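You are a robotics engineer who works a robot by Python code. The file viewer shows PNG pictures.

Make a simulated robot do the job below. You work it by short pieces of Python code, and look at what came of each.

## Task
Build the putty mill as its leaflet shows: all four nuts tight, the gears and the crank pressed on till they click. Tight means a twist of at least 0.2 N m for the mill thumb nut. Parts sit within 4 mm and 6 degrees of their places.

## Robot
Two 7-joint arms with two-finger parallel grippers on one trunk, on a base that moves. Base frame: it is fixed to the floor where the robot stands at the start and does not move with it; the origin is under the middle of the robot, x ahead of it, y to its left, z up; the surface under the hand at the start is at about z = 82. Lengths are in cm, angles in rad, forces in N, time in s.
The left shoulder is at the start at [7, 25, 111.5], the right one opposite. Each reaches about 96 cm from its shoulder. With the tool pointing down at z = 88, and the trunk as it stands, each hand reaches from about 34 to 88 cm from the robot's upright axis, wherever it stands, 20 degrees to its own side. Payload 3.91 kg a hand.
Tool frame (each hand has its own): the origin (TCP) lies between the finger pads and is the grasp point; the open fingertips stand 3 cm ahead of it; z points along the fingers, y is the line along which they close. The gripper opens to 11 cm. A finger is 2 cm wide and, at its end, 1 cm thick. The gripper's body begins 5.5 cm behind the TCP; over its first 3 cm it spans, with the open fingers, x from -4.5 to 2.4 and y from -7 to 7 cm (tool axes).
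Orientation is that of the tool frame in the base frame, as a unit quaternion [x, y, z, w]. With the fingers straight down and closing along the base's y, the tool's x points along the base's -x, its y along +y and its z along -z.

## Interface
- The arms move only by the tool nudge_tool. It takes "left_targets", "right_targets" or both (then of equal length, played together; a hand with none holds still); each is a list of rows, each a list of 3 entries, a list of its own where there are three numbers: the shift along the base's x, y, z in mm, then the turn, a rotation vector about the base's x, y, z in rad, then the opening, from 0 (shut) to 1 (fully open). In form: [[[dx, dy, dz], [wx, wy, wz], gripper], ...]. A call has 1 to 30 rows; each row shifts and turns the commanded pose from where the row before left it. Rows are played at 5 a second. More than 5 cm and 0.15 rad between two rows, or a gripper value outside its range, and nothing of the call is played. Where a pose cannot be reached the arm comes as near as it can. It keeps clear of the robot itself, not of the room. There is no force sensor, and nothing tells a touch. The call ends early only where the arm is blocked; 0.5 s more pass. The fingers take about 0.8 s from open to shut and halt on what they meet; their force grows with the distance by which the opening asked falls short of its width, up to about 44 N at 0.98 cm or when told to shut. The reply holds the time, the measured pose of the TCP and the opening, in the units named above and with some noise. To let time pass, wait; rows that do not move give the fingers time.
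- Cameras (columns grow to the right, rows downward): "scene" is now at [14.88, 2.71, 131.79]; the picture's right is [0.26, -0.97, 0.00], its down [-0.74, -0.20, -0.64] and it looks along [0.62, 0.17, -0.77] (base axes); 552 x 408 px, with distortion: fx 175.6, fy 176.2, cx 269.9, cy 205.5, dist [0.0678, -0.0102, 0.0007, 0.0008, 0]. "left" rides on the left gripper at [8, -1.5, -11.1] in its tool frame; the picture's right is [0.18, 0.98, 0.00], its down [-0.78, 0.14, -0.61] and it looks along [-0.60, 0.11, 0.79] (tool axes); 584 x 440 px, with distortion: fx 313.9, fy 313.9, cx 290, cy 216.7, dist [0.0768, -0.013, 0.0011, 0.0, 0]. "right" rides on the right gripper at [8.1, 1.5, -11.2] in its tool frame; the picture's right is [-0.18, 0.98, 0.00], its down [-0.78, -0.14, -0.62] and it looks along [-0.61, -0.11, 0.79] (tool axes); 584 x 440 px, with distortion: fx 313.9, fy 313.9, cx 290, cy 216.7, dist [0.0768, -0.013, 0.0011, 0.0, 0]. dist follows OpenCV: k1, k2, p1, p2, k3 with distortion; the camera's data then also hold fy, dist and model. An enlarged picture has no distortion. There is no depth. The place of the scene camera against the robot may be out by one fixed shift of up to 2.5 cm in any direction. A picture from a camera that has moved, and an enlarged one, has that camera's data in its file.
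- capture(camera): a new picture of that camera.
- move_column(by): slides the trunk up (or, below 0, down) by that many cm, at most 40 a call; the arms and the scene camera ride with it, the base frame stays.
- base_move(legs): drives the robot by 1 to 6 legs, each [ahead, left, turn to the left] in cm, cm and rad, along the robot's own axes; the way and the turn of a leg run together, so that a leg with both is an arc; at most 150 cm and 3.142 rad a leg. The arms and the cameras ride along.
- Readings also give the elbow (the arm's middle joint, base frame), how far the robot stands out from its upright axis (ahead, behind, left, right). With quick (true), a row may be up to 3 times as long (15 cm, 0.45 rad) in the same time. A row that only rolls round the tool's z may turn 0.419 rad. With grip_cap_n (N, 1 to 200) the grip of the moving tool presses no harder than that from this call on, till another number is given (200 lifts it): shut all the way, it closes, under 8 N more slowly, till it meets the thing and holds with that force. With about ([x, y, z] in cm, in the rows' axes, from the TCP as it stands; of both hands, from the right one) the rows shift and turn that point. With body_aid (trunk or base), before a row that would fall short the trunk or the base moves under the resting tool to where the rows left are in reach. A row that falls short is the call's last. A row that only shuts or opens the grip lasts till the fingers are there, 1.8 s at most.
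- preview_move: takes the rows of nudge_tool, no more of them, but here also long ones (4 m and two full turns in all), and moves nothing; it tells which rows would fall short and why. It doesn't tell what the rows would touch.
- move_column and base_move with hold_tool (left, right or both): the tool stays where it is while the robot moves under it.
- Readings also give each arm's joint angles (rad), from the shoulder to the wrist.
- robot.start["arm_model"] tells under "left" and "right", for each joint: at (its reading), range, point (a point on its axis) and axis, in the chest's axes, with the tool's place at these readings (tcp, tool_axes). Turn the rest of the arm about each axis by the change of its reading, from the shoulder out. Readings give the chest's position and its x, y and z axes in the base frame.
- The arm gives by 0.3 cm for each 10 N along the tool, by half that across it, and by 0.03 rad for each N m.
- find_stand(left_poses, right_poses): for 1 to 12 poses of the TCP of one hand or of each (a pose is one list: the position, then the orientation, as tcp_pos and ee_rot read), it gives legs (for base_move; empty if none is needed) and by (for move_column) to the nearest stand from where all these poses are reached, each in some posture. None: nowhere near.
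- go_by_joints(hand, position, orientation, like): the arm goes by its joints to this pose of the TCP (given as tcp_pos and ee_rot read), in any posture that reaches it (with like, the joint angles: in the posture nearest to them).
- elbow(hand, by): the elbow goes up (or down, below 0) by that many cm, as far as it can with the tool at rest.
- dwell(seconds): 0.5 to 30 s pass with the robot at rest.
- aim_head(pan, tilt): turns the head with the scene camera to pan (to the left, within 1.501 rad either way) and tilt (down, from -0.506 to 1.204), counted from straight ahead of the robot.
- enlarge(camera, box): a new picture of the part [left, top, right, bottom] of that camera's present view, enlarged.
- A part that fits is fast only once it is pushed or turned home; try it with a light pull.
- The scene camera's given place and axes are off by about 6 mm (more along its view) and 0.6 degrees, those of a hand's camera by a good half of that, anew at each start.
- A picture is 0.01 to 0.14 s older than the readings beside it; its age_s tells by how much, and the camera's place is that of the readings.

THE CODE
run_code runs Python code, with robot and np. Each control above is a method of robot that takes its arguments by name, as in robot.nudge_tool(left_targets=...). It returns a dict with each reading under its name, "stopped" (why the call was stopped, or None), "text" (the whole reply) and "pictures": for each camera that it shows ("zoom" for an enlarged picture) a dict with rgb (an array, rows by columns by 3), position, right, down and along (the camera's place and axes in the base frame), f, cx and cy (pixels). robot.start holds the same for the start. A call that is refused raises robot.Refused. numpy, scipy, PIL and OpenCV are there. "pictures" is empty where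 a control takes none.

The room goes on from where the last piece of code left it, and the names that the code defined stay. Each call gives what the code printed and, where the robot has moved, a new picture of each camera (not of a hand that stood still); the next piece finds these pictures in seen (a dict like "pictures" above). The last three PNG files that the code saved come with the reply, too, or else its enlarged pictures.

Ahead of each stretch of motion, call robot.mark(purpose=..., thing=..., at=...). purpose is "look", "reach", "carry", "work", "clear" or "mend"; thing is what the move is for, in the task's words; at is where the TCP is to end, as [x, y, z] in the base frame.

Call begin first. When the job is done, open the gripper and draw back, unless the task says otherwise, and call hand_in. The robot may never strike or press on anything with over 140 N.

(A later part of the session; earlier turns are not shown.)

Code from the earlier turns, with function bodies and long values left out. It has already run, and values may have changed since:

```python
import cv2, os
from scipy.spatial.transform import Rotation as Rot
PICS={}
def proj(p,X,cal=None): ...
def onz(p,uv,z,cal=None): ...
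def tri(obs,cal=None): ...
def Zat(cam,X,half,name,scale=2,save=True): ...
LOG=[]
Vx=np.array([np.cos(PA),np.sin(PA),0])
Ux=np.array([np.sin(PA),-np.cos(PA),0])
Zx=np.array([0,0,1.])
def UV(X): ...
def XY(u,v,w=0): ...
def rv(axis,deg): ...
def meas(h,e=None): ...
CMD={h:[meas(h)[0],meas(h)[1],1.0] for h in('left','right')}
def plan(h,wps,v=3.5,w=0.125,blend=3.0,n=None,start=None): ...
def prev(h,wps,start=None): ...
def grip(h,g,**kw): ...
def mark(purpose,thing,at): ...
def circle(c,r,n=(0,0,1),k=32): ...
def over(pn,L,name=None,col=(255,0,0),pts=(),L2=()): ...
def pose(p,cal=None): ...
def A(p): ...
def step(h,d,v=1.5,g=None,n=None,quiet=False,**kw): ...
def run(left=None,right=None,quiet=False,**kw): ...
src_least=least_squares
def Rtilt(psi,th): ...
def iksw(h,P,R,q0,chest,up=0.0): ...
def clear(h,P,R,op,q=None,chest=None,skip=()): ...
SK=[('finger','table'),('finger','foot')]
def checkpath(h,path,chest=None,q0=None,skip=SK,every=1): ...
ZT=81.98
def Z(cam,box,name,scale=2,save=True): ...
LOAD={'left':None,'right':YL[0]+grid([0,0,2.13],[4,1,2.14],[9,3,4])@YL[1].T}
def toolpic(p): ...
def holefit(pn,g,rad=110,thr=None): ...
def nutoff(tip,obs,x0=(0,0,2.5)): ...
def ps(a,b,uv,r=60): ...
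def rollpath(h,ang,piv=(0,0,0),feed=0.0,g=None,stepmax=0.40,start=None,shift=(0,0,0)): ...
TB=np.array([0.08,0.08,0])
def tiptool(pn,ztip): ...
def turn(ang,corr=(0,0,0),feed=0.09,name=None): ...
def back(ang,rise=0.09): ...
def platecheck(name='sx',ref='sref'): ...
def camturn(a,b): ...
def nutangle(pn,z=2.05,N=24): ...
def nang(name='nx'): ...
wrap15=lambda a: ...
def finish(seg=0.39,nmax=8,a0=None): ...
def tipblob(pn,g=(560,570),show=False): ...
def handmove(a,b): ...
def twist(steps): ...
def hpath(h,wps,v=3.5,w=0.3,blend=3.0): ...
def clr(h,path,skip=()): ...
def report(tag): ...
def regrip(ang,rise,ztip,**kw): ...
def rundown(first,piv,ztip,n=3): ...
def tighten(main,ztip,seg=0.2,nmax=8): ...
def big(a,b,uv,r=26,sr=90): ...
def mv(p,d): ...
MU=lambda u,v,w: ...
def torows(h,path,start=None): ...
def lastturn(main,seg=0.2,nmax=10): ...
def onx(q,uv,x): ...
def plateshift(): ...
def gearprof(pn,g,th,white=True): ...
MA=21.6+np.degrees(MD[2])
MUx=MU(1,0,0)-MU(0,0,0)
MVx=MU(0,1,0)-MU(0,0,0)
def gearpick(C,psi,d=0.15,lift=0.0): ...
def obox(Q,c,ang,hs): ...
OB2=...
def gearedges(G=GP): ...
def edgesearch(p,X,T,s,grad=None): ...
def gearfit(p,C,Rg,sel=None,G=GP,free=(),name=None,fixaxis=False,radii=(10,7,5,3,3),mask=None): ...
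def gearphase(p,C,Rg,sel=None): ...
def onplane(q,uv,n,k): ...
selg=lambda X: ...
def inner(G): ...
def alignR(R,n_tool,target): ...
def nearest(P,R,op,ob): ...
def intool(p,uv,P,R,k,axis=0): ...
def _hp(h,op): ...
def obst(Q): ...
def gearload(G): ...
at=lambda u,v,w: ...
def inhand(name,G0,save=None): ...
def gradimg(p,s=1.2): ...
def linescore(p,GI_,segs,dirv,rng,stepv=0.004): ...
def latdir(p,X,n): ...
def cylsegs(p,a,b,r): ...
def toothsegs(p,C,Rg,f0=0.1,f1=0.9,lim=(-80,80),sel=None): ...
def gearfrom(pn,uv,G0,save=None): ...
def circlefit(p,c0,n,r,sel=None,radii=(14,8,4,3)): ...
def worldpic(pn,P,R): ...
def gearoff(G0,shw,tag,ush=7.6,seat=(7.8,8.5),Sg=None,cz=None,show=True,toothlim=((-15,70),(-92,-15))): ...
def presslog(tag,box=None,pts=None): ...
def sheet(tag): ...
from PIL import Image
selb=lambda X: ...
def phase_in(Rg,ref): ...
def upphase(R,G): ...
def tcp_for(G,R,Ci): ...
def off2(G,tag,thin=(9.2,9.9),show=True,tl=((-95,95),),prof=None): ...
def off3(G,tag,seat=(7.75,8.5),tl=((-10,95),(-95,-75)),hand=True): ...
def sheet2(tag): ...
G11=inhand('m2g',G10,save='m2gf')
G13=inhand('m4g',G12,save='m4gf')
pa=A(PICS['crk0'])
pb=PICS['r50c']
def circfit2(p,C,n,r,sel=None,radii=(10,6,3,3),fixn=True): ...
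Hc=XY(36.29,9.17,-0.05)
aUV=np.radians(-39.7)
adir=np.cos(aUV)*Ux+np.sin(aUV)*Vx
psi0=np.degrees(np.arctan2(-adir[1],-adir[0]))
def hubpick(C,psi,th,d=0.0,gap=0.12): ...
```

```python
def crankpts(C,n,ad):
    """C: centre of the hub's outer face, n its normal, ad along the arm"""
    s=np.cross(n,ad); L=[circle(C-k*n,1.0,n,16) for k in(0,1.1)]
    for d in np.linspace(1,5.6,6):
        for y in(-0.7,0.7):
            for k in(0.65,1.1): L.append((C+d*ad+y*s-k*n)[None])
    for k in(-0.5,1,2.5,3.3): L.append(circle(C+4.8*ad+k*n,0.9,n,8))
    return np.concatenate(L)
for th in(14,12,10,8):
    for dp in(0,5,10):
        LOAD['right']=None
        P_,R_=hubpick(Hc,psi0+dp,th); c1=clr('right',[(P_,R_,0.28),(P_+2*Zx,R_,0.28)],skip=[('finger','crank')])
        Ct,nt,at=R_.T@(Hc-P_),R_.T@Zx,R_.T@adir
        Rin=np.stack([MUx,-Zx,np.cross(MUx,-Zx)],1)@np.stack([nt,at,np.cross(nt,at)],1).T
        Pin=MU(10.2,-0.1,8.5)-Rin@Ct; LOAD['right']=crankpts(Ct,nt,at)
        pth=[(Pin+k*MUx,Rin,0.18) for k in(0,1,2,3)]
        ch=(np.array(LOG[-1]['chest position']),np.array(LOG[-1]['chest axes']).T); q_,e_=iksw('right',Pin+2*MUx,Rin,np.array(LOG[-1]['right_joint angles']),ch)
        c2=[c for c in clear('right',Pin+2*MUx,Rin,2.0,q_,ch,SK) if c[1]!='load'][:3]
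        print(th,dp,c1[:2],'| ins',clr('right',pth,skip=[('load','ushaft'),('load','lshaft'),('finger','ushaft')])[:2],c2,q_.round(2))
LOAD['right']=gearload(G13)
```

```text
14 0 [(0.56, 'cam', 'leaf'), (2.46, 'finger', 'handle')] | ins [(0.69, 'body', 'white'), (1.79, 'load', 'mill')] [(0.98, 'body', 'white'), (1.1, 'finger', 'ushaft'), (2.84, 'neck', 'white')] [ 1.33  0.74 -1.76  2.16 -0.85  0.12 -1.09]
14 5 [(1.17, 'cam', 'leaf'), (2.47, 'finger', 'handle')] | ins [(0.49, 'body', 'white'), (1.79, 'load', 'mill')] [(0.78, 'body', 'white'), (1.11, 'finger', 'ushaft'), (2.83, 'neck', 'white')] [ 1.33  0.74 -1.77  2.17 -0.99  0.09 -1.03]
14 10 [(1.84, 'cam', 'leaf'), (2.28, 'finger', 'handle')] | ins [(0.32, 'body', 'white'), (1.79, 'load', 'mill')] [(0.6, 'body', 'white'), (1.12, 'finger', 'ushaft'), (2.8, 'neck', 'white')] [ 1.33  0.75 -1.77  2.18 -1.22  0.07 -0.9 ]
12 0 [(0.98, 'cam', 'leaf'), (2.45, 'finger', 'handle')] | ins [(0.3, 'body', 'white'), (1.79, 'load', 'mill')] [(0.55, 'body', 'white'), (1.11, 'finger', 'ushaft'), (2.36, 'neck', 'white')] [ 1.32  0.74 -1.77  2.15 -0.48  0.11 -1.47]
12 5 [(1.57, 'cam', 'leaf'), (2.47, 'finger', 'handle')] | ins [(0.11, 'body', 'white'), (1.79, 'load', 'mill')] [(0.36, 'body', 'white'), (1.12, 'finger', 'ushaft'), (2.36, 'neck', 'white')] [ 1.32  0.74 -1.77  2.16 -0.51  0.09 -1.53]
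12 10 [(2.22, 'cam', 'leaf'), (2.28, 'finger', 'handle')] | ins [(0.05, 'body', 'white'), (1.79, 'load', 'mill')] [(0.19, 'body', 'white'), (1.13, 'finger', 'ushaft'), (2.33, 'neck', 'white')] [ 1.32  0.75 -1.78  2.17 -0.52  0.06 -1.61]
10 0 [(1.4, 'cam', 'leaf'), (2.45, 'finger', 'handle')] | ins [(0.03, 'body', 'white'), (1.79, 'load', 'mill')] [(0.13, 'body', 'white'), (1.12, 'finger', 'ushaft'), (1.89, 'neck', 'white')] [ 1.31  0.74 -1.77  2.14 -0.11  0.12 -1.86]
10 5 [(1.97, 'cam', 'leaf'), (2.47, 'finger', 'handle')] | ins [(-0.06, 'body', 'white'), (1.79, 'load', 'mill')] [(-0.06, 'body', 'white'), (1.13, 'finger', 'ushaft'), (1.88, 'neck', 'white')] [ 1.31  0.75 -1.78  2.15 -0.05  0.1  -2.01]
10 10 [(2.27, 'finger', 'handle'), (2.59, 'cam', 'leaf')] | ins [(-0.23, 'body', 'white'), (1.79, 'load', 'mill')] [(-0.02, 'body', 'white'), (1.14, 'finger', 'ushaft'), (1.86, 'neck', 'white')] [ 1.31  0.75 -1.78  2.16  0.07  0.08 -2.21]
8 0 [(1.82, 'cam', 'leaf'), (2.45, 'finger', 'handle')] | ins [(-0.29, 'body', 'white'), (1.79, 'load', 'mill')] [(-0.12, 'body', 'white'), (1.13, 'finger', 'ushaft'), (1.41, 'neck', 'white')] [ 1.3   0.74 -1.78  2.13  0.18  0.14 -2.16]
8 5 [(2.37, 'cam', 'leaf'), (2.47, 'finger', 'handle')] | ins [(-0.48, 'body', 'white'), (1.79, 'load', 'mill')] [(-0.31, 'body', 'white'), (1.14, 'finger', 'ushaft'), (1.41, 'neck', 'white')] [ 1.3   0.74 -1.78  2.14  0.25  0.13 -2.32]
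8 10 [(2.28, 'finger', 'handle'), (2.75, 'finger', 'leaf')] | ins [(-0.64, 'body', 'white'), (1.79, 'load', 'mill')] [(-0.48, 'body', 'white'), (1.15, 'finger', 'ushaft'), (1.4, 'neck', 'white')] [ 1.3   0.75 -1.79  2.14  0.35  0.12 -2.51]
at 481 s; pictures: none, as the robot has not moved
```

```python
ch=(np.array(LOG[-1]['chest position']),np.array(LOG[-1]['chest axes']).T)
for th in(25,22,18):
    for dp in(15,20,25):
        LOAD['right']=None
        P_,R_=hubpick(Hc,psi0+dp,th,d=0.2); c1=clr('right',[(P_,R_,0.28),(P_+2*Zx,R_,0.28)],skip=[('finger','crank'),('finger','handle')])
        Ct,nt,at=R_.T@(Hc-P_),R_.T@Zx,R_.T@adir
        Rin=np.stack([MUx,-Zx,np.cross(MUx,-Zx)],1)@np.stack([nt,at,np.cross(nt,at)],1).T
        Pin=MU(10.2,-0.1,8.5)-Rin@Ct
        pth=[(Pin+k*MUx,Rin,0.18) for k in(0,1,2,3)]
        q_,e_=iksw('right',Pin+2*MUx,Rin,np.array(LOG[-1]['right_joint angles']),ch)
        print(th,dp,c1[:3],'| ins',clr('right',pth,skip=[('finger','ushaft')])[:1],q_.round(2))
LOAD['right']=gearload(G13)
```

```text
25 15 [(0.57, 'cam', 'leaf'), (1.21, 'cam', 'gus25'), (3.11, 'body', 'white')] | ins [(1.81, 'finger', 'mill')] [ 1.4   0.72 -1.74  2.25 -2.17  0.3   0.06]
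25 20 [(1.5, 'cam', 'leaf'), (2.4, 'cam', 'gus25'), (2.64, 'body', 'white')] | ins [(1.81, 'finger', 'mill')] [ 1.4   0.73 -1.75  2.27 -2.36  0.31  0.15]
25 25 [(1.98, 'body', 'leaf'), (2.31, 'body', 'white'), (3.58, 'cam', 'gus25')] | ins [(1.78, 'body', 'white')] [ 1.39  0.73 -1.76  2.28 -2.54  0.32  0.24]
22 15 [(1.1, 'cam', 'leaf'), (1.55, 'cam', 'gus25'), (3.16, 'body', 'white')] | ins [(1.6, 'body', 'white')] [ 1.43  0.73 -1.81  2.24  0.88 -0.19 -3.  ]
22 20 [(1.96, 'body', 'leaf'), (2.63, 'cam', 'gus25'), (2.79, 'body', 'white')] | ins [(1.49, 'body', 'white')] [ 1.38  0.73 -1.76  2.25  0.77 -0.23 -3.  ]
22 25 [(2.19, 'body', 'leaf'), (2.57, 'body', 'white'), (3.76, 'cam', 'gus25')] | ins [(1.4, 'body', 'white')] [ 1.38  0.74 -1.77  2.26  0.57 -0.25 -2.89]
18 15 [(1.8, 'cam', 'leaf'), (2.21, 'cam', 'gus25'), (3.29, 'body', 'white')] | ins [(1.12, 'body', 'white')] [ 1.41  0.73 -1.83  2.22  0.85 -0.1  -3.  ]
18 20 [(2.26, 'body', 'leaf'), (3.05, 'body', 'white'), (3.1, 'cam', 'gus25')] | ins [(0.98, 'body', 'white')] [ 1.36  0.74 -1.78  2.23  0.74 -0.14 -3.  ]
18 25 [(2.45, 'body', 'leaf'), (2.97, 'body', 'white'), (4.11, 'cam', 'gus25')] | ins [(0.85, 'body', 'white')] [ 1.35  0.74 -1.78  2.24  0.5  -0.15 -2.85]
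at 481 s; pictures: none, as the robot has not moved
```

```python
LOAD['right']=None
Pk,Rk=hubpick(Hc,psi0+20,25,d=0.2); Ph=Pk+1.6*Zx
P0,R0,_=CMD['right']
wps=[(P0-3.5*R0[:,2]+0.3*Zx,R0,0.5),(P0-4*R0[:,2]+2.5*Zx+4*Ux,rv(-MUx,15)@Rtilt(MA+86,40),0.42),(Pk+6.5*Zx-1.0*Ux-1.0*Vx,Rk,0.3),(Ph,Rk,0.3)]
path=plan('right',wps,v=3.5,w=0.125,start=(P0,R0,0.5)); print(len(path),clr('right',path)); checkpath('right',path); print(prev('right',wps))
```

```text
17 [(0.56, 'finger', 'crank'), (1.71, 'finger', 'mill'), (2.09, 'finger', 'ushaft'), (2.2, 'finger', 'handle'), (2.3, 'cam', 'leaf')]
worst [((0.56, 'finger', 'crank'), 16, np.float64(0.0), [1.47, 0.6, -1.63, 1.83, -1.68, 1.91, 0.02]), ((1.71, 'finger', 'mill'), 0, np.float64(0.0), [1.43, 0.62, -1.68, 2.03, -0.96, 0.52, -0.38]), ((1.77, 'finger', 'crank'), 15, np.float64(0.0), [1.48, 0.59, -1.62, 1.85, -1.65, 1.93, 0.04])] max ik err 0.0 end q [1.47, 0.6, -1.63, 1.83, -1.68, 1.91, 0.02]
every row is in reach
at 481 s; pictures: scene
```

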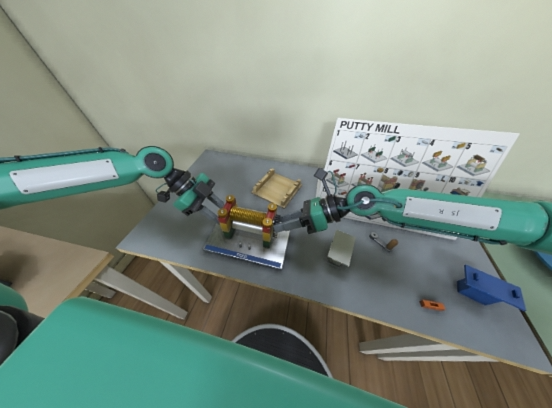

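```python
def mill(X): d=np.array(X)-MU(0,0,0); return np.array([d@MUx,d@MVx,d[2]])
ax=[]
for e in LOG[-8:]:
    P=np.array(e['right_tcp_pos']); R=Rot.from_quat(e['right_ee_rot']).as_matrix(); ax.append(mill(P+R@inner(G11))); print(e['t'],ax[-1].round(2))
mark('clear','black gear',wps[0][0])
grip('right',0.5,quiet=True)
mark('reach','crank',Ph)
run(right=path)
Z('right',[225,90,385,235],'ck1'); Zat('scene',MU(8.5,0,6.5),6,'bg_after')
```

```text
470.1 [61.13  7.88  0.29]
474.8 [10.99 -0.28  8.34]
475.8 [10.59  0.01  8.56]
477.0 [9.5  0.09 8.42]
478.1 [ 8.26 -0.11  8.63]
479.4 [ 7.36 -0.16  8.56]
480.3 [ 7.35 -0.16  8.51]
481.4 [ 7.61 -0.1   8.46]
right t 485.7 P [59.26  2.6  86.91] UV [35.5   9.4   3.78] head 91.7 err [-0.05  0.11  0.17] [-0.004  0.002 -0.005] w 3.36 q [1.922, 0.454, -2.22, 1.848, -1.361, 1.47, 0.012] elb [58.06, -21.85, 122.96]
at 486 s; pictures: scene, right, ck1.png, bg_after.png
```

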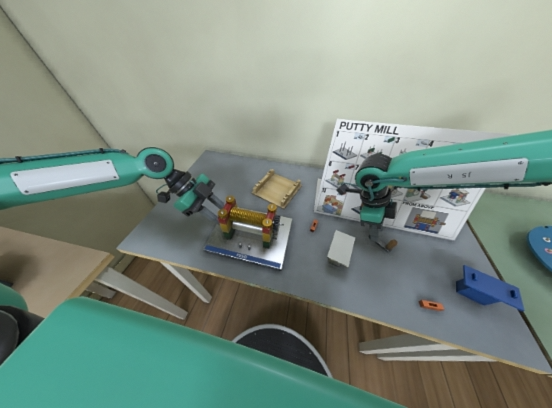

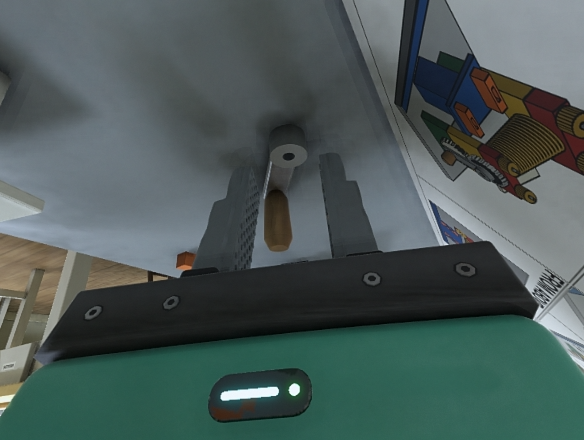

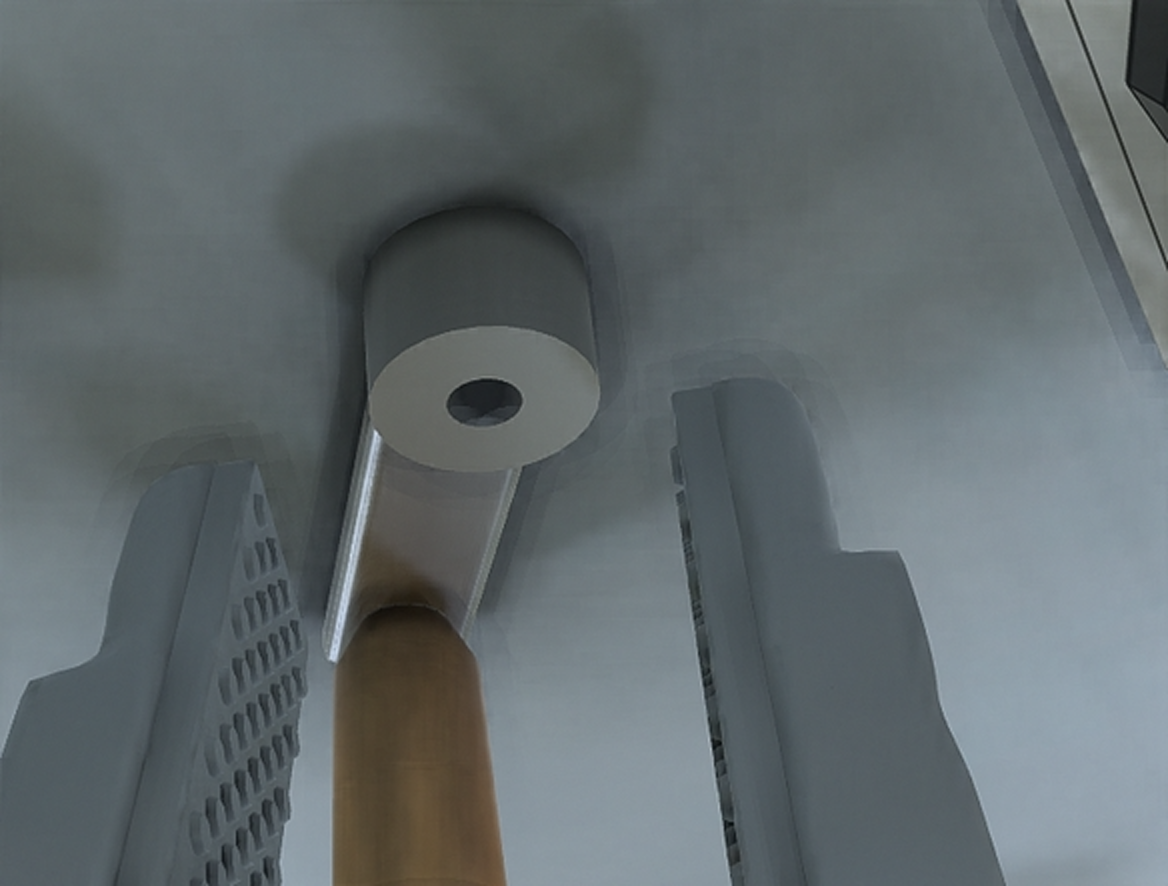

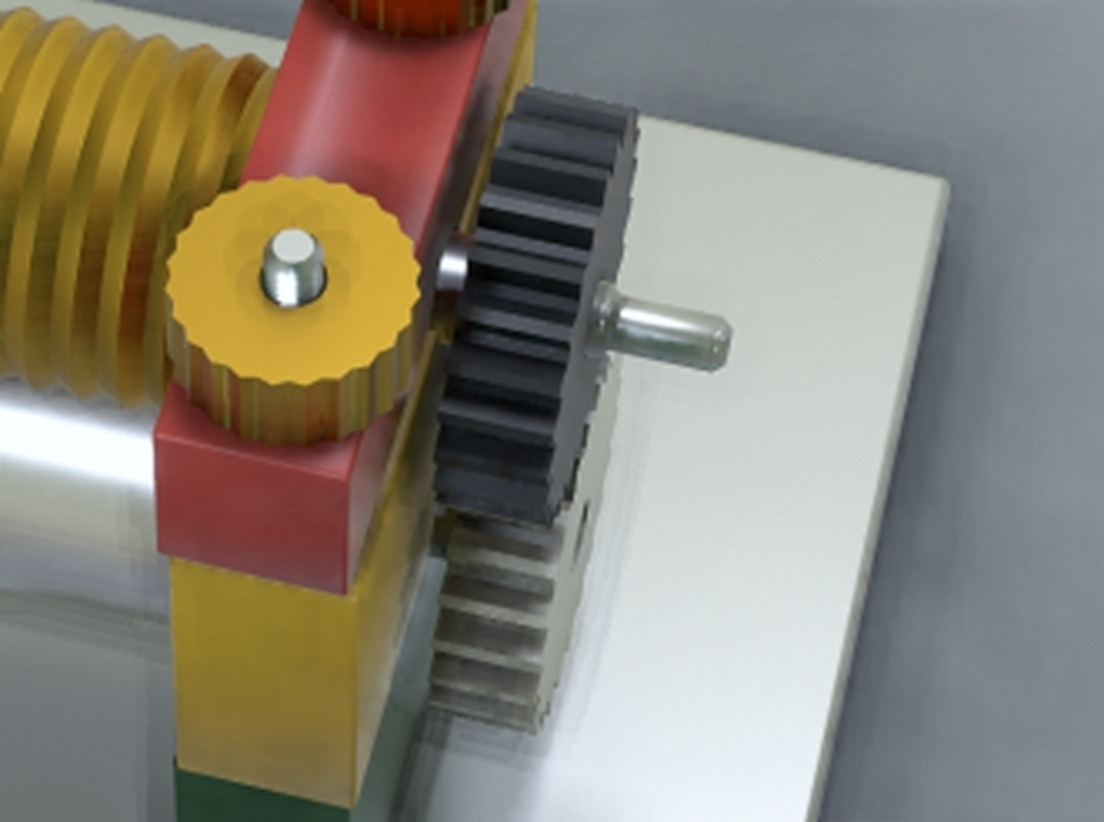

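```python
HP=dict(R=0.997,rh=0.326,th=1.1)
def hubfit(p,C,n,sel=None,radii=(10,6,4,3,3),name=None,freeth=False,fixn=False,bottom=True,hole=True):
    im=cv2.GaussianBlur(p['rgb'].astype(np.float32),(0,0),1.0); t=pose(p)[1]; th=HP['th']; a=np.radians(np.arange(0,360,4.))
    def mod(C,n,th):
        l=latdir(p,C,n); m=np.cross(n,l); m*=np.sign(m@(t-C)); E=np.outer(np.cos(a),l)+np.outer(np.sin(a),m); T=-np.outer(np.sin(a),l)+np.outer(np.cos(a),m); kb=np.sin(a)>0.35
        X=[C+HP['R']*E]; TT=[T]
        if hole: X.append(C+HP['rh']*E[::2]); TT.append(T[::2])
        if bottom: X.append(C-th*n+HP['R']*E[kb]); TT.append(T[kb])
        return np.concatenate(X),np.concatenate(TT)
    for s in radii:
        X,T=mod(C,n,th); e,nn,g=edgesearch(p,X,T,s,im); k=g>0.6
        if sel is not None: k&=sel(X)
        l=latdir(p,C,n); m=np.cross(n,l); nw=lambda x:(n+x[3]*l+x[4]*m)/np.linalg.norm(n+x[3]*l+x[4]*m)
        f=lambda x:np.r_[((proj(p,mod(C+x[:3],nw(x),th+x[5])[0][k])-e[k])*nn[k]).sum(1),(0 if freeth else 1e4)*x[5],(1e4 if fixn else 0)*x[3:5]]
        r=src_least(f,np.zeros(6),loss='soft_l1',f_scale=0.5); n=nw(r.x); C=C+r.x[:3]; th+=r.x[5]
    if name:
        PICS['_t']=p; X,T=mod(C,n,th); over('_t',[np.array([u-0.015*v,u+0.015*v]) for u,v in zip(X[k],T[k])],name)
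    return C,n,round(th,3),np.median(np.abs(r.fun)).round(2),k.sum()
P,R=meas('right'); q=toolpic('ck1'); nz=R.T@Zx
C0=onplane(q,(484,402),nz,ZT+1.1-P[2])
for kw in(dict(fixn=True,freeth=True),dict(freeth=True),dict(bottom=False,fixn=True)):
    H1=hubfit(q,C0,nz,name='ck1f',**kw); print(H1,'world',UV(P+R@(H1[0]-TB)))
print(nz)
```

```text
(array([0.8783, 0.2365, 3.7649]), array([-0.4264, -0.002 , -0.9045]), np.float64(1.141), np.float64(0.01), np.int64(169)) world [36.38  9.24  0.03]
(array([0.8908, 0.2388, 3.7399]), array([-0.4286, -0.0027, -0.9035]), np.float64(1.143), np.float64(0.03), np.int64(169)) world [36.36  9.25  0.05]
(array([0.8794, 0.2362, 3.7625]), array([-0.4264, -0.002 , -0.9045]), np.float64(1.1), np.float64(0.0), np.int64(135)) world [36.38  9.24  0.04]
[-0.4264 -0.002  -0.9045]
at 486 s; pictures: ck1f.png
```

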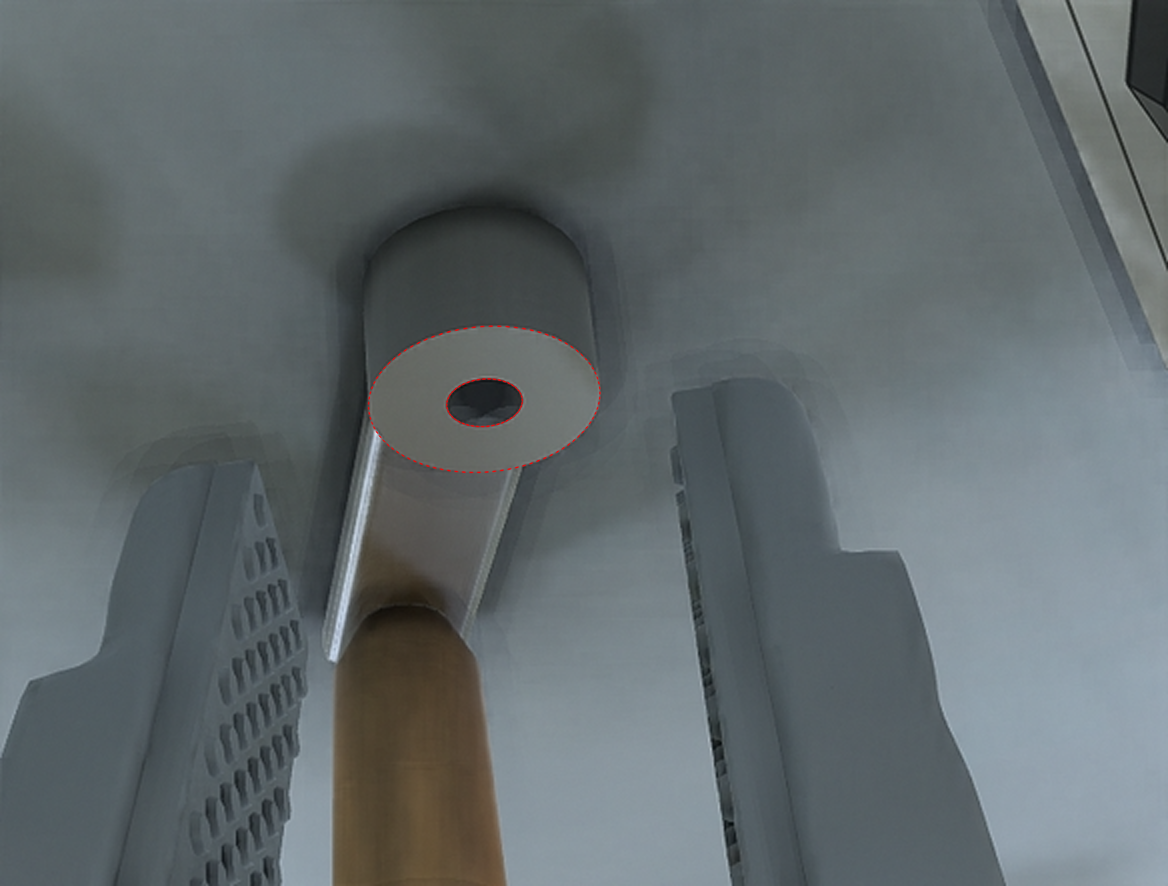

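```python
HP['th']=1.14; H1=hubfit(q,C0,nz,fixn=True); Cw=P+R@(H1[0]-TB)
Pk2,_=hubpick(Cw,psi0+20,25,d=0.2); d=Pk2-P; print(UV(Pk2)-UV(P))
BOXC=[225,90,385,235]
def hubin(tag,H0,name=None,**kw):
    Z('right',BOXC,tag,save=False); q=toolpic(tag); H=hubfit(q,H0[0],H0[1],name=name,**kw); print('hub',H,'tip over its base',(-(H[0]-TB)@H[1]+1.14-3.043).round(2),'w',LOG[-1]['right_gripper_width']); return H
mark('reach','crank',Pk2)
step('right',[0.8*d[0],0.8*d[1],-1.6],v=1.0)
P2,R2=meas('right'); H2=hubin('ck2',(R2.T@(Cw-P2)+TB,R2.T@Zx),name='ck2f',fixn=True)
```

```text
[ 0.21  0.08 -1.77]
right t 486.6 P [59.34  2.32 85.31] UV [35.79  9.37  2.18] head 91.7 err [-0.09 -0.04  0.17] [-0.004  0.002 -0.005] w 3.36 q [1.894, 0.45, -2.231, 1.838, -1.386, 1.45, 0.016] elb [58.47, -21.27, 122.24]
hub (array([0.6436, 0.1261, 1.7093]), array([-0.4265, -0.002 , -0.9045]), np.float64(1.14), np.float64(1.35), np.int64(160)) tip over its base -0.12 w 3.36
at 487 s; pictures: scene, right, ck2f.png
```

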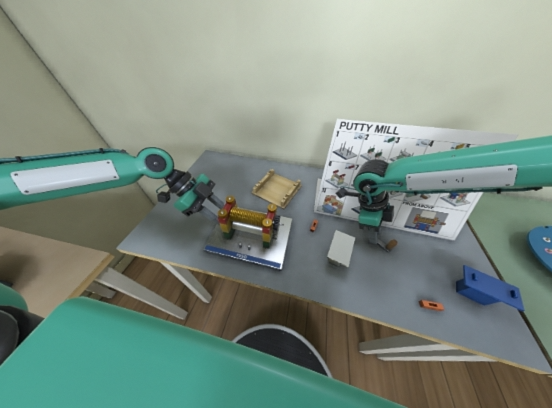

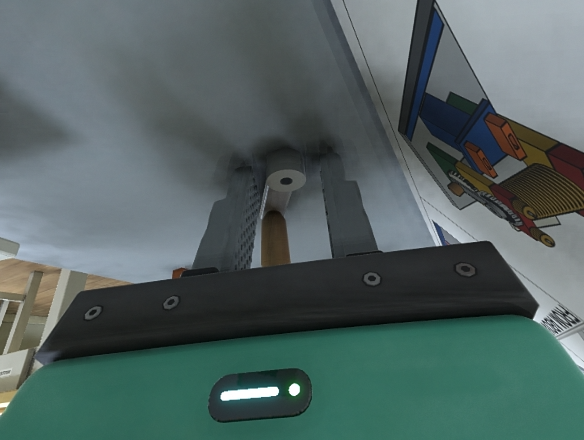

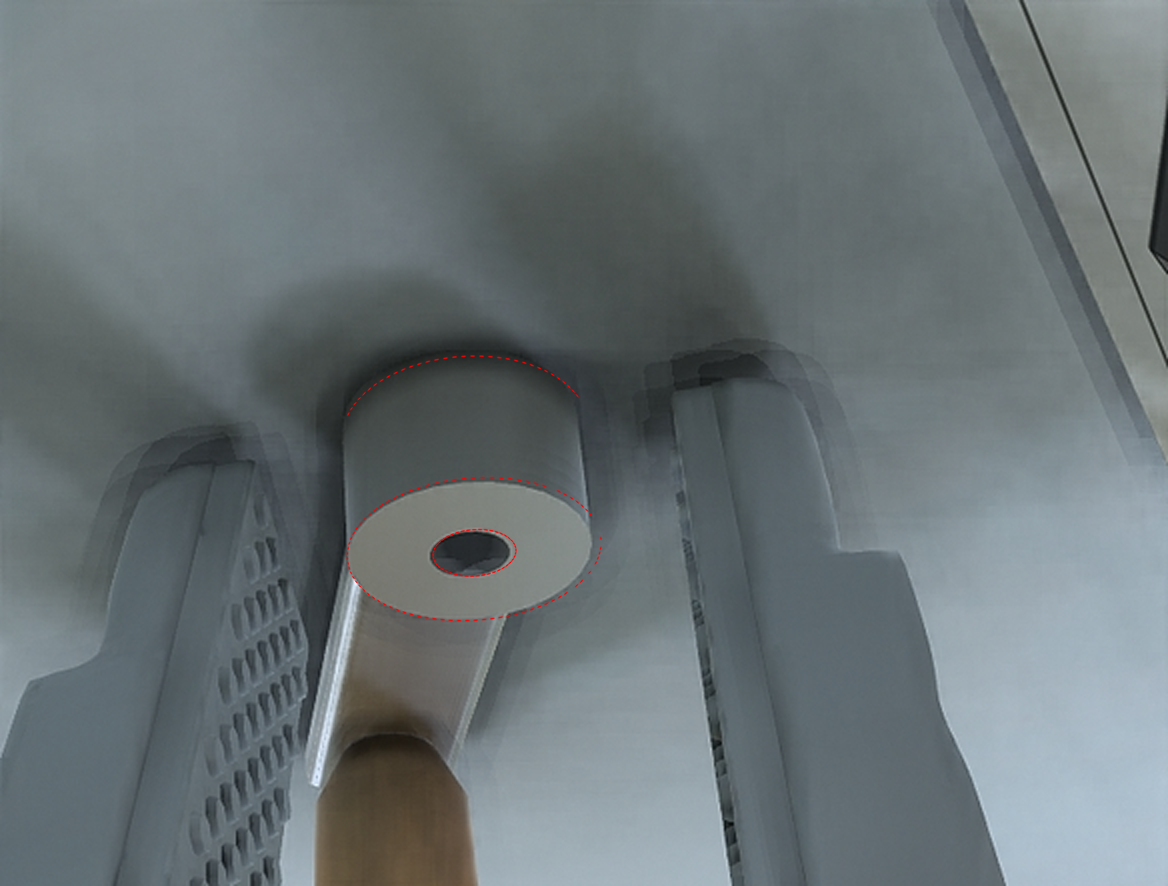

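```python
q=toolpic('ck2'); nz=R2.T@Zx
H2=hubfit(q,onplane(q,(470,552),nz,Cw[2]-P2[2]),nz,fixn=True,name='ck2f',radii=(8,6,4,3,3)); print(H2,(-(H2[0]-TB)@H2[1]+1.14-3.043).round(2))
hv=np.cross([0,1,0],nz); hv*=np.sign(hv[0]); print('hub ahead of TCP',-(H2[0]-TB)@hv,'lowest corner ahead',2.7*np.sin(np.radians(25))-0.7*np.cos(np.radians(25)))
```

```text
(array([0.3127, 0.021 , 2.2541]), array([-0.4264, -0.002 , -0.9045]), np.float64(1.14), np.float64(0.03), np.int64(169)) 0.24
hub ahead of TCP 0.7507312949174053 lowest corner ahead 0.5066538557742336
at 487 s; pictures: ck2f.png
```

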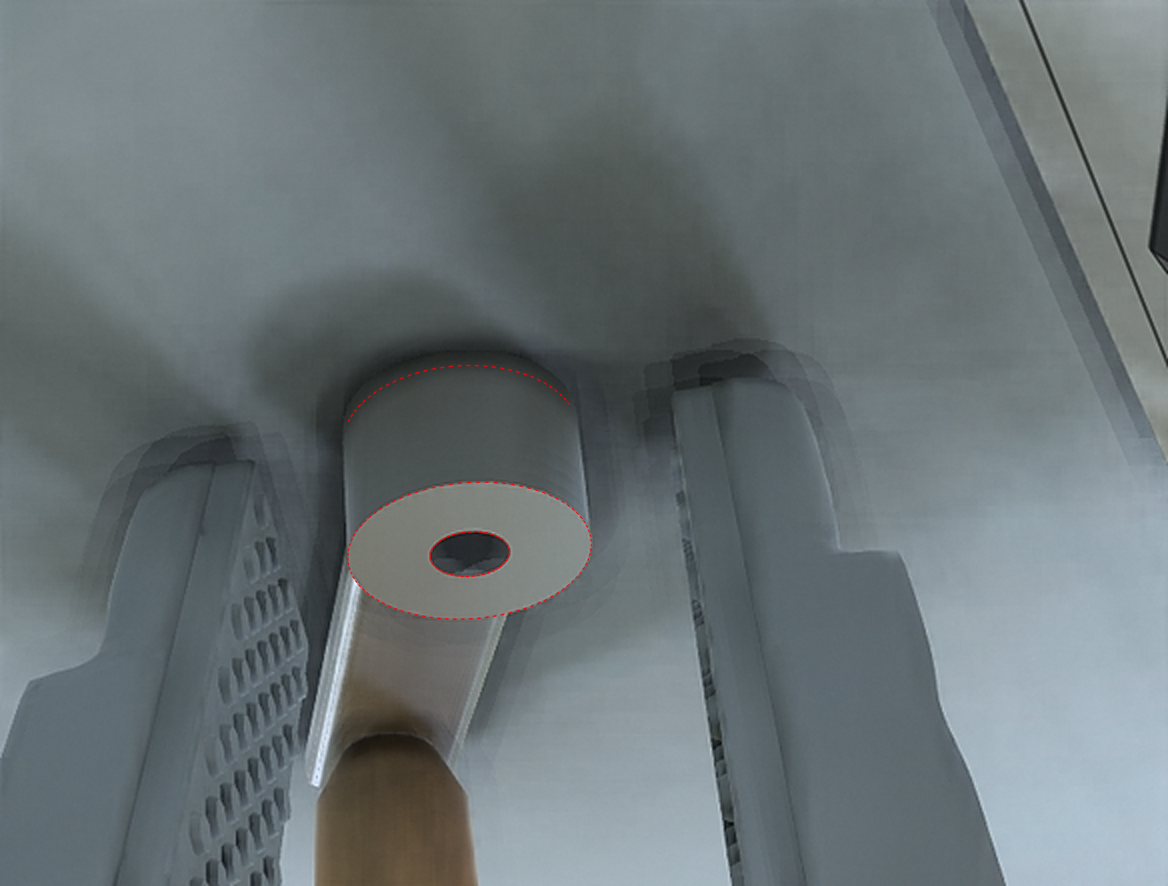

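```python
Z('right',[262,130,314,198],'ck3',save=False); q=toolpic('ck3'); H3=hubfit(q,H2[0],nz,fixn=True,bottom=False,radii=(8,5,4)); print(H3)
PICS['_t']=dict(q); PICS['_t']['rgb']=np.clip((q['rgb'].astype(float)-20)*2.2,0,255).astype(np.uint8)
over('_t',[circle(H3[0]-k*nz,0.997,nz,96) for k in(1.1,1.3)],'ck3f',L2=[circle(H3[0]-1.2*nz,0.997,nz,96)])
pa=A(PICS['crk0']); c=circfit2(pa,onz(pa,(361,259),ZT+1.2),Zx,1.0); print(UV(c[0]),c[1]); over('crk0',[circle(c[0]-k*Zx,c[1],Zx,96) for k in(1.1,1.3)],'crk0f',L2=[circle(c[0]-1.2*Zx,c[1],Zx,96)])
c=circfit2(pb,onz(pb,(432,181),ZT+1.2),Zx,1.0); print(UV(c[0]),c[1]); over('r50c',[circle(c[0]-k*Zx,c[1],Zx,96) for k in(1.1,1.3)],'r50f',L2=[circle(c[0]-1.2*Zx,c[1],Zx,96)])
```

```text
(array([0.3132, 0.0243, 2.2484]), array([-0.4264, -0.002 , -0.9045]), np.float64(1.14), np.float64(0.48), np.int64(135))
[36.23  9.11  0.05] 0.9939830179535653
[36.32  9.19  0.05] 0.9986874443929141
at 487 s; pictures: ck3f.png, crk0f.png, r50f.png
```

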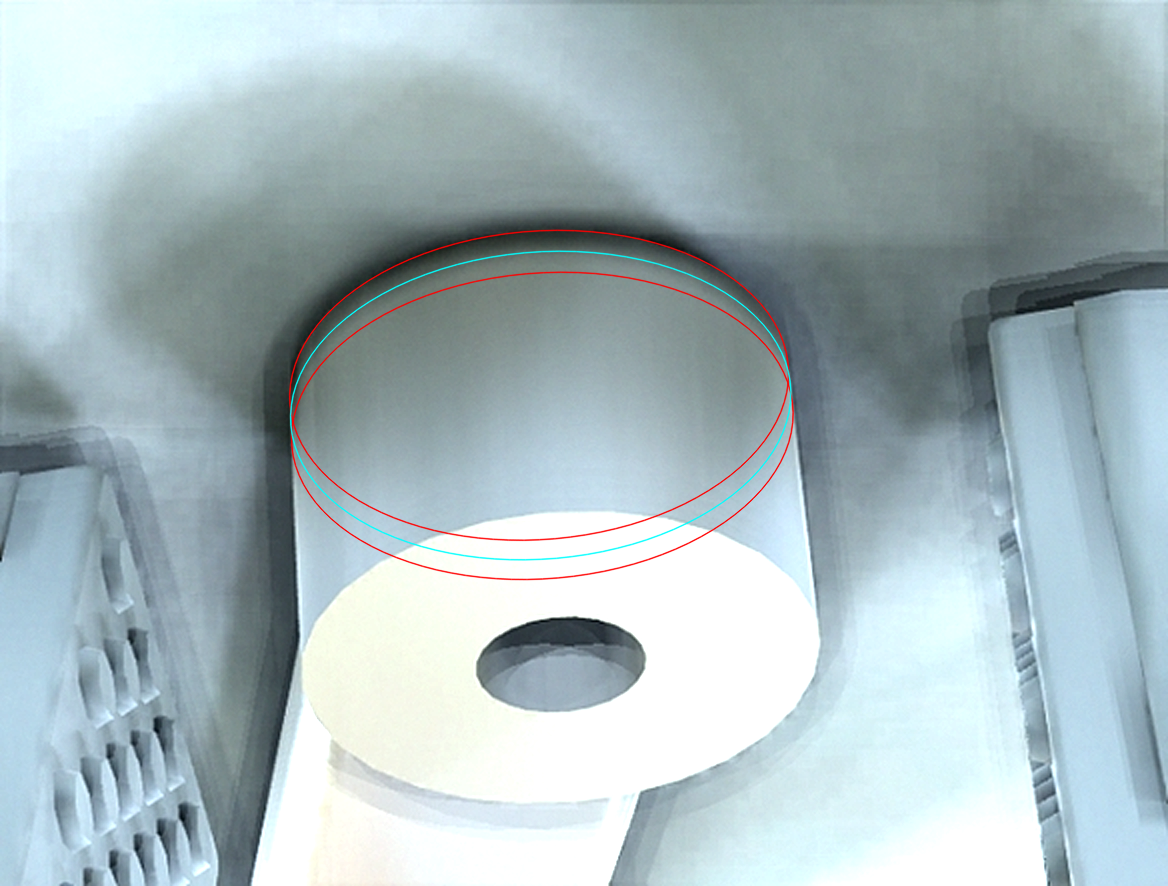

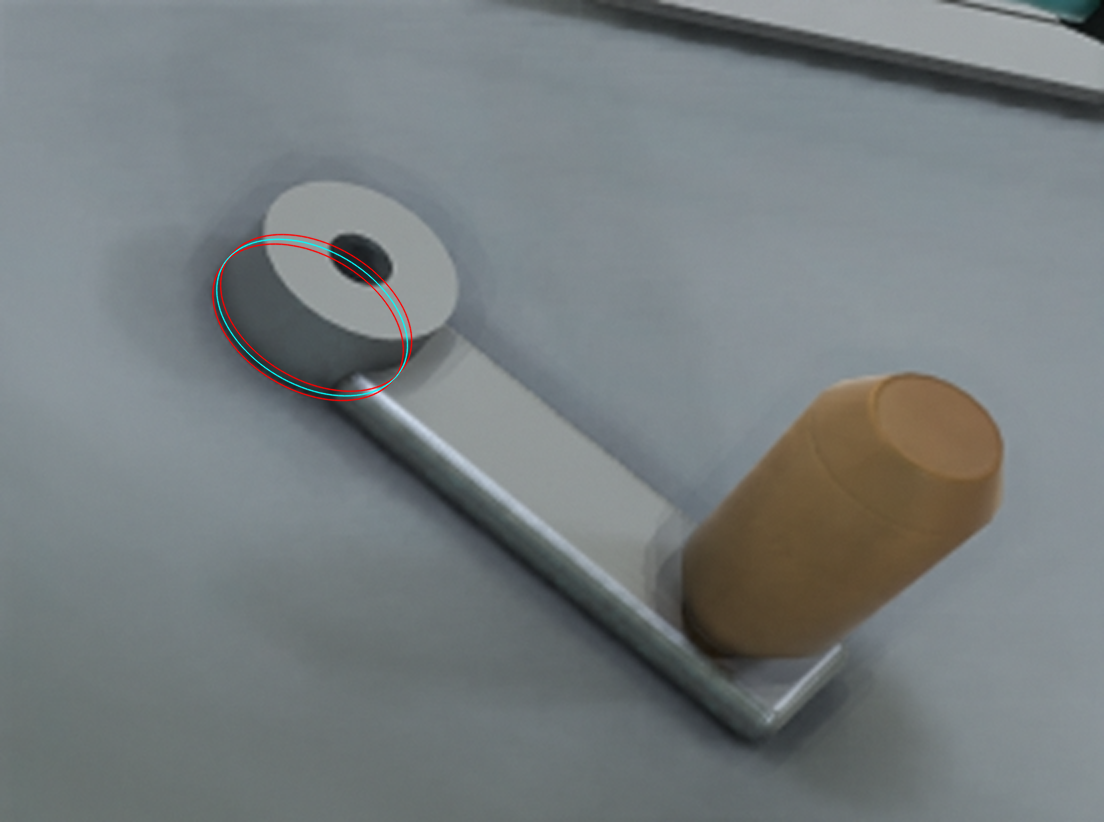

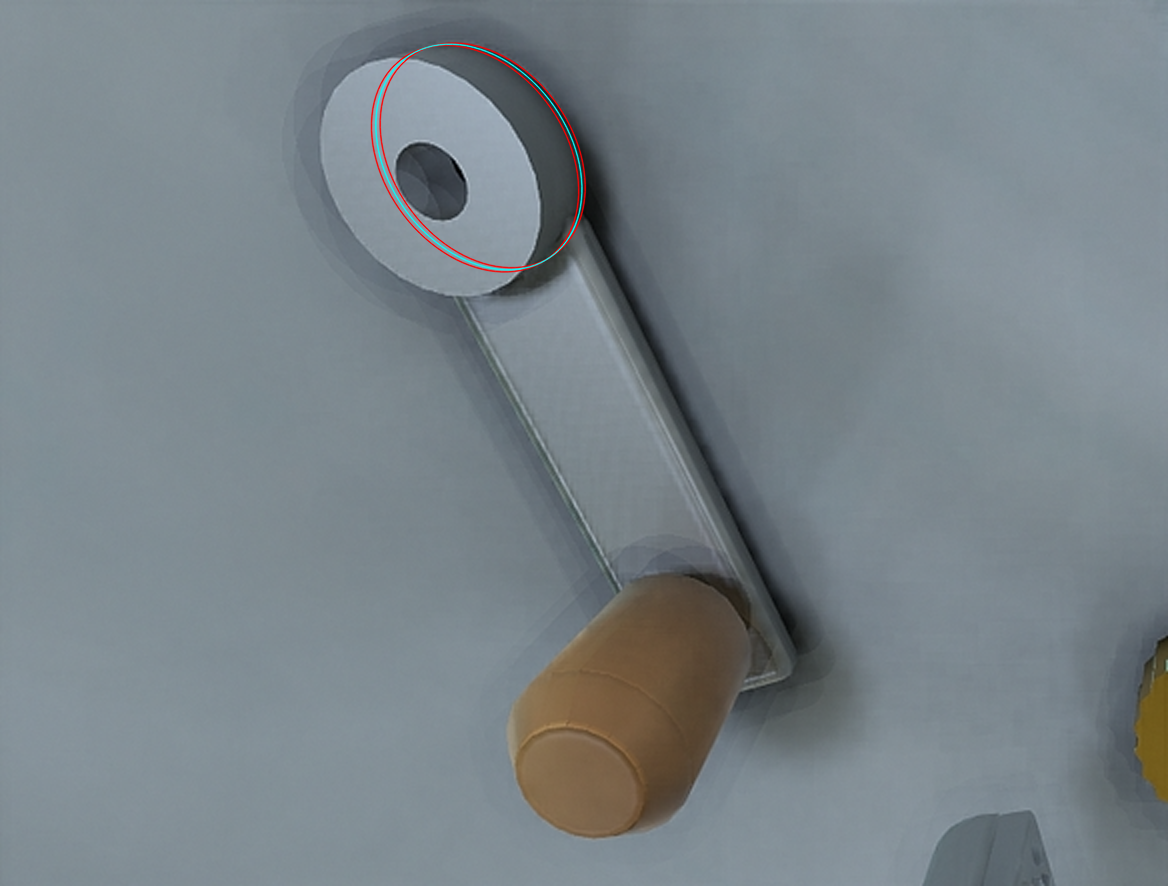

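```python
HP['th']=1.2
def hubin(tag,H0,name=None,uv=None,**kw):
    Z('right',BOXC,tag,save=False); q=toolpic(tag); C=H0[0] if uv is None else onplane(q,uv,H0[1],H0[0]@H0[1])
    H=hubfit(q,C,H0[1],name=name,bottom=False,sel=lambda X:np.abs(X[:,1]-C[1])<0.93,**kw); print('hub',H,'tip over its base',(-(H[0]-TB)@H[1]+1.2-3.043).round(2),'w',LOG[-1]['right_gripper_width']); return H
grip('right',0.0,grip_cap_n=18)
H4=hubin('ck4',(H2[0]+[0,0.055,0],nz))
if abs(H4[0][2]-H2[0][2])<0.2 and LOG[-1]['right_gripper_width']>1.7:
    mark('carry','crank',MU(12.5,0,9.3))
    step('right',[0,0,1.6],v=1.2,quiet=True)
    H5=hubin('ck5',H4,name='ck5f')
```

```text
right t 488.3 P [59.34  2.32 85.36] UV [35.79  9.37  2.23] head 91.6 err [-0.09 -0.04  0.22] [-0.007 -0.001 -0.005] w 1.83 q [1.894, 0.45, -2.231, 1.838, -1.388, 1.452, 0.017] elb [58.47, -21.27, 122.24]
hub (array([0.2262, 0.0586, 2.3492]), array([-0.421 , -0.0122, -0.907 ]), np.float64(1.2), np.float64(0.03), np.int64(114)) tip over its base 0.35 w 1.83
hub (array([0.2084, 0.0541, 2.3787]), array([-0.4185, -0.0136, -0.9081]), np.float64(1.2), np.float64(0.01), np.int64(114)) tip over its base 0.37 w 1.78
at 489 s; pictures: scene, right, ck5f.png
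```

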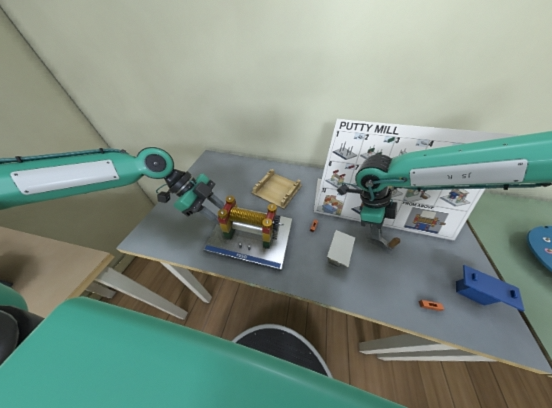

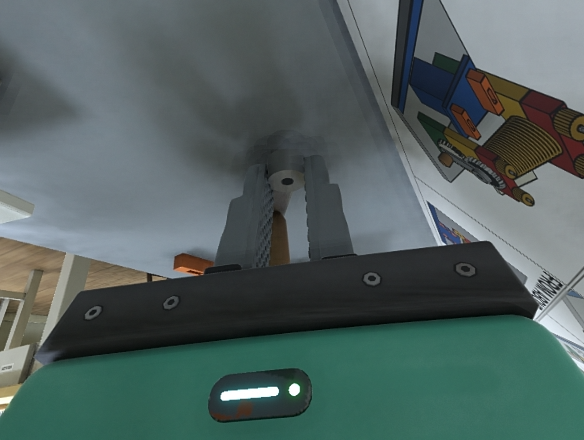

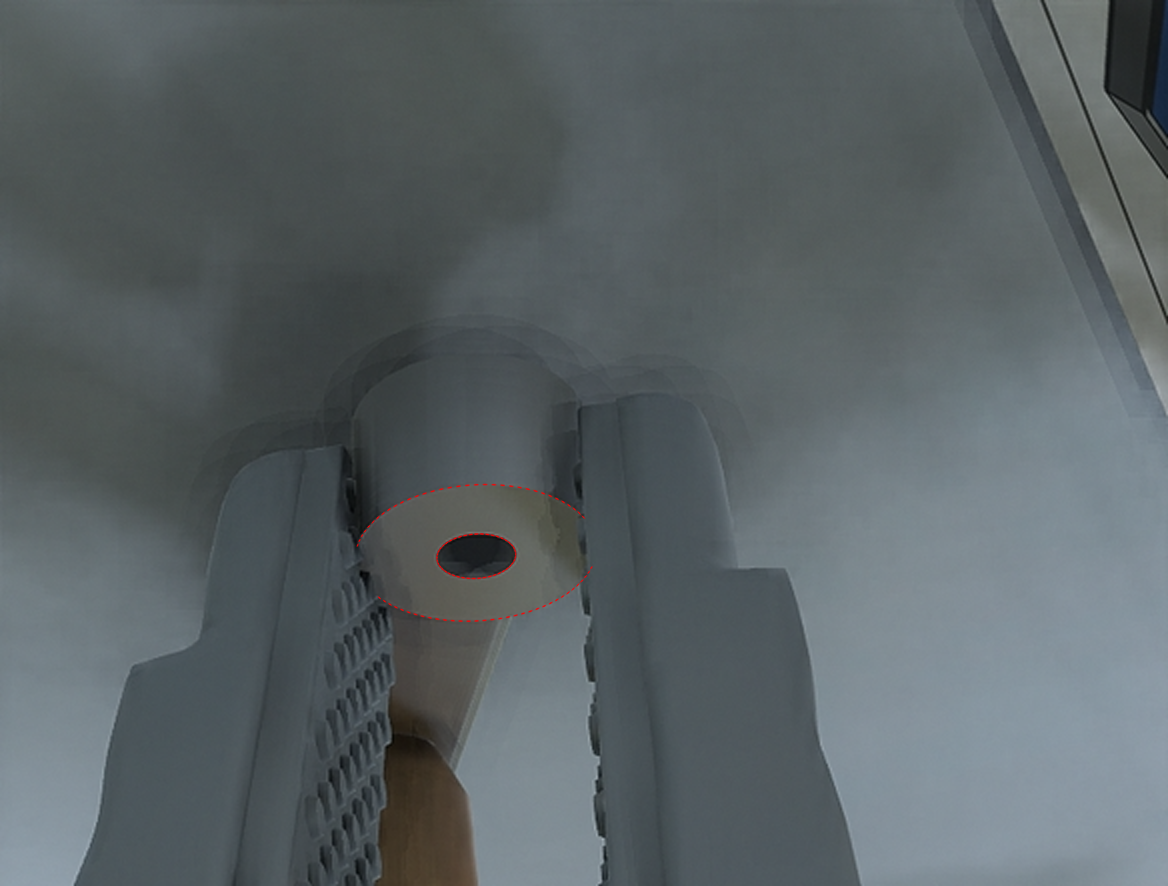

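```python
for tag,H0 in(('ck2',H2),('ck4',H4),('ck5',H5)):
    q=toolpic(tag); C=H0[0]
    for lim in(0.8,0.93):
        H=hubfit(q,C,nz,bottom=False,fixn=True,radii=(4,3,3,2),sel=lambda X:np.abs(X[:,1]-C[1])<lim); print(tag,lim,H[0],H[3:],proj(q,H[0]).round(1))
q=toolpic('ck5'); Ck=onplane(q,proj(q,H5[0]),nz,H2[0]@nz); print(Ck)
a_,b_=[onplane(q,uv,nz,H2[0]@nz-0.8) for uv in((508,620),(453,766))]; at=(b_-a_)/np.linalg.norm(b_-a_); print(at,R2.T@adir,np.degrees(np.arccos(at@(R2.T@adir))))
```

```text
ck2 0.8 [0.3163 0.0223 2.2488] (np.float64(0.01), np.int64(98)) [469.5 553.9]
ck2 0.93 [0.3171 0.0222 2.2476] (np.float64(0.01), np.int64(113)) [469.4 553.9]
ck4 0.8 [0.2781 0.0699 2.2625] (np.float64(0.04), np.int64(98)) [476.  556.1]
ck4 0.93 [0.2615 0.0653 2.2907] (np.float64(0.08), np.int64(114)) [475.9 556.1]
ck5 0.8 [0.274  0.0677 2.269 ] (np.float64(0.05), np.int64(98)) [475.9 556.1]
ck5 0.93 [0.2754 0.0673 2.2666] (np.float64(0.44), np.int64(114)) [475.8 556.2]
[0.2717 0.0667 2.2733]
[-0.8479 -0.3474  0.4005] [-0.8511 -0.3377  0.402 ] 0.5916183859590142
at 489 s; pictures: none, as the robot has not moved
```

```python
nk=nz.copy(); at-=nk*(at@nk); at/=np.linalg.norm(at); Ct=Ck-TB
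RK=np.stack([MUx,-Zx,np.cross(MUx,-Zx)],1)@np.stack([nk,at,np.cross(nk,at)],1).T
LOAD['right']=crankpts(Ct,nk,at); Cik=Ct-1.2*nk
Pt=MU(10.9,-0.12,8.53)-RK@Cik
Pc,Rc,_=CMD['right']
Rm=Rot.from_rotvec(0.15*Rot.from_matrix(RK@Rc.T).as_rotvec()).as_matrix()@Rc
wps=[(Pc+8*Zx-2*Ux-2*Vx,Rm,None),(Pt+3.0*Ux+3.0*Zx+1.0*Vx,RK,None),(Pt,RK,None)]
path=plan('right',wps,v=2.6,w=0.11); print(len(path),clr('right',path)); checkpath('right',path); print(prev('right',wps))
rw=torows('right',path); print(max(np.linalg.norm(r[0]) for r in rw),max(np.linalg.norm(r[1]) for r in rw))
```

```text
20 [(-0.34, 'load', 'handle'), (0.13, 'load', 'white'), (0.88, 'load', 'ushaft'), (1.13, 'load', 'crank'), (2.18, 'load', 'table')]
worst [((-0.34, 'load', 'handle'), 0, np.float64(0.0), [1.48, 0.61, -1.62, 1.85, -1.67, 1.9, 0.02]), ((-0.21, 'load', 'handle'), 1, np.float64(0.0), [1.51, 0.63, -1.61, 1.9, -1.63, 1.87, 0.01]), ((0.13, 'load', 'white'), 11, np.float64(0.0), [1.56, 0.83, -1.58, 2.26, -1.69, 0.96, -0.12])] max ik err 0.0 end q [1.4, 0.72, -1.75, 2.27, -2.36, 0.31, 0.15]
every row is in reach
25.369469840735732 0.1082081327812286
at 489 s; pictures: scene
```

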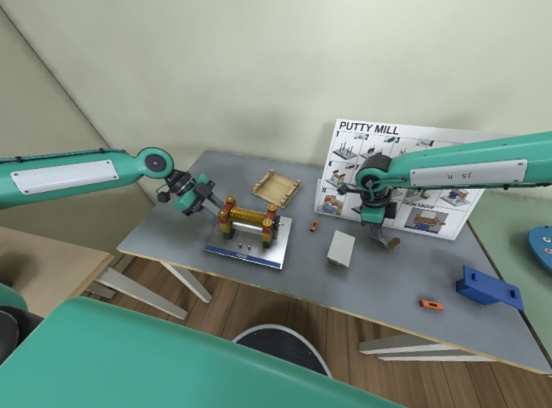

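```python
for k in('handle','crank'): OB2.pop(k)
def Rf(f): return Rot.from_rotvec(f*Rot.from_matrix(RK@Rc.T).as_rotvec()).as_matrix()@Rc
wps=[(Pc+7.5*Zx-3*Ux-1*Vx,Rf(0.12),None),(XY(19,7.0,13.0),Rf(0.65),None),(Pt+1.6*Ux+2.0*Zx+1.5*Vx,RK,None),(Pt,RK,None)]
path=plan('right',wps,v=2.6,w=0.11); print(len(path),clr('right',path)); checkpath('right',path)
rw=torows('right',path); print(max(np.linalg.norm(r[0]) for r in rw),max(np.linalg.norm(r[1]) for r in rw))
```

```text
20 [(0.88, 'load', 'ushaft'), (1.45, 'load', 'white'), (2.17, 'load', 'table'), (2.35, 'load', 'lshaft'), (2.76, 'load', 'plate')]
worst [((0.88, 'load', 'ushaft'), 19, np.float64(0.0), [1.4, 0.72, -1.75, 2.27, -2.36, 0.31, 0.15]), ((1.34, 'load', 'ushaft'), 18, np.float64(0.0), [1.41, 0.74, -1.74, 2.26, -2.27, 0.31, 0.07]), ((1.45, 'load', 'white'), 9, np.float64(0.0), [1.6, 0.69, -1.55, 2.08, -1.61, 1.24, -0.08])] max ik err 0.0 end q [1.4, 0.72, -1.75, 2.27, -2.36, 0.31, 0.15]
24.723066152886457 0.1069345594277173
at 489 s; pictures: none, as the robot has not moved
```

```python
mark('carry','crank',Pt)
run(right=path)
Z('right',[205,75,375,203],'ck6'); Zat('scene',MU(10.5,0,6.5),6,'ck6s')
```

```text
right t 493.9 P [41.78 20.09 92.56] UV [12.81 -0.41  9.43] head 147.8 err [ 0.01 -0.02  0.15] [-0.003  0.004 -0.004] w 1.78 q [1.328, 0.737, -1.672, 2.279, -2.278, 0.363, 0.049] elb [56.69, -32.18, 103.8]
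at 494 s; pictures: scene, right, ck6.png, ck6s.png
```

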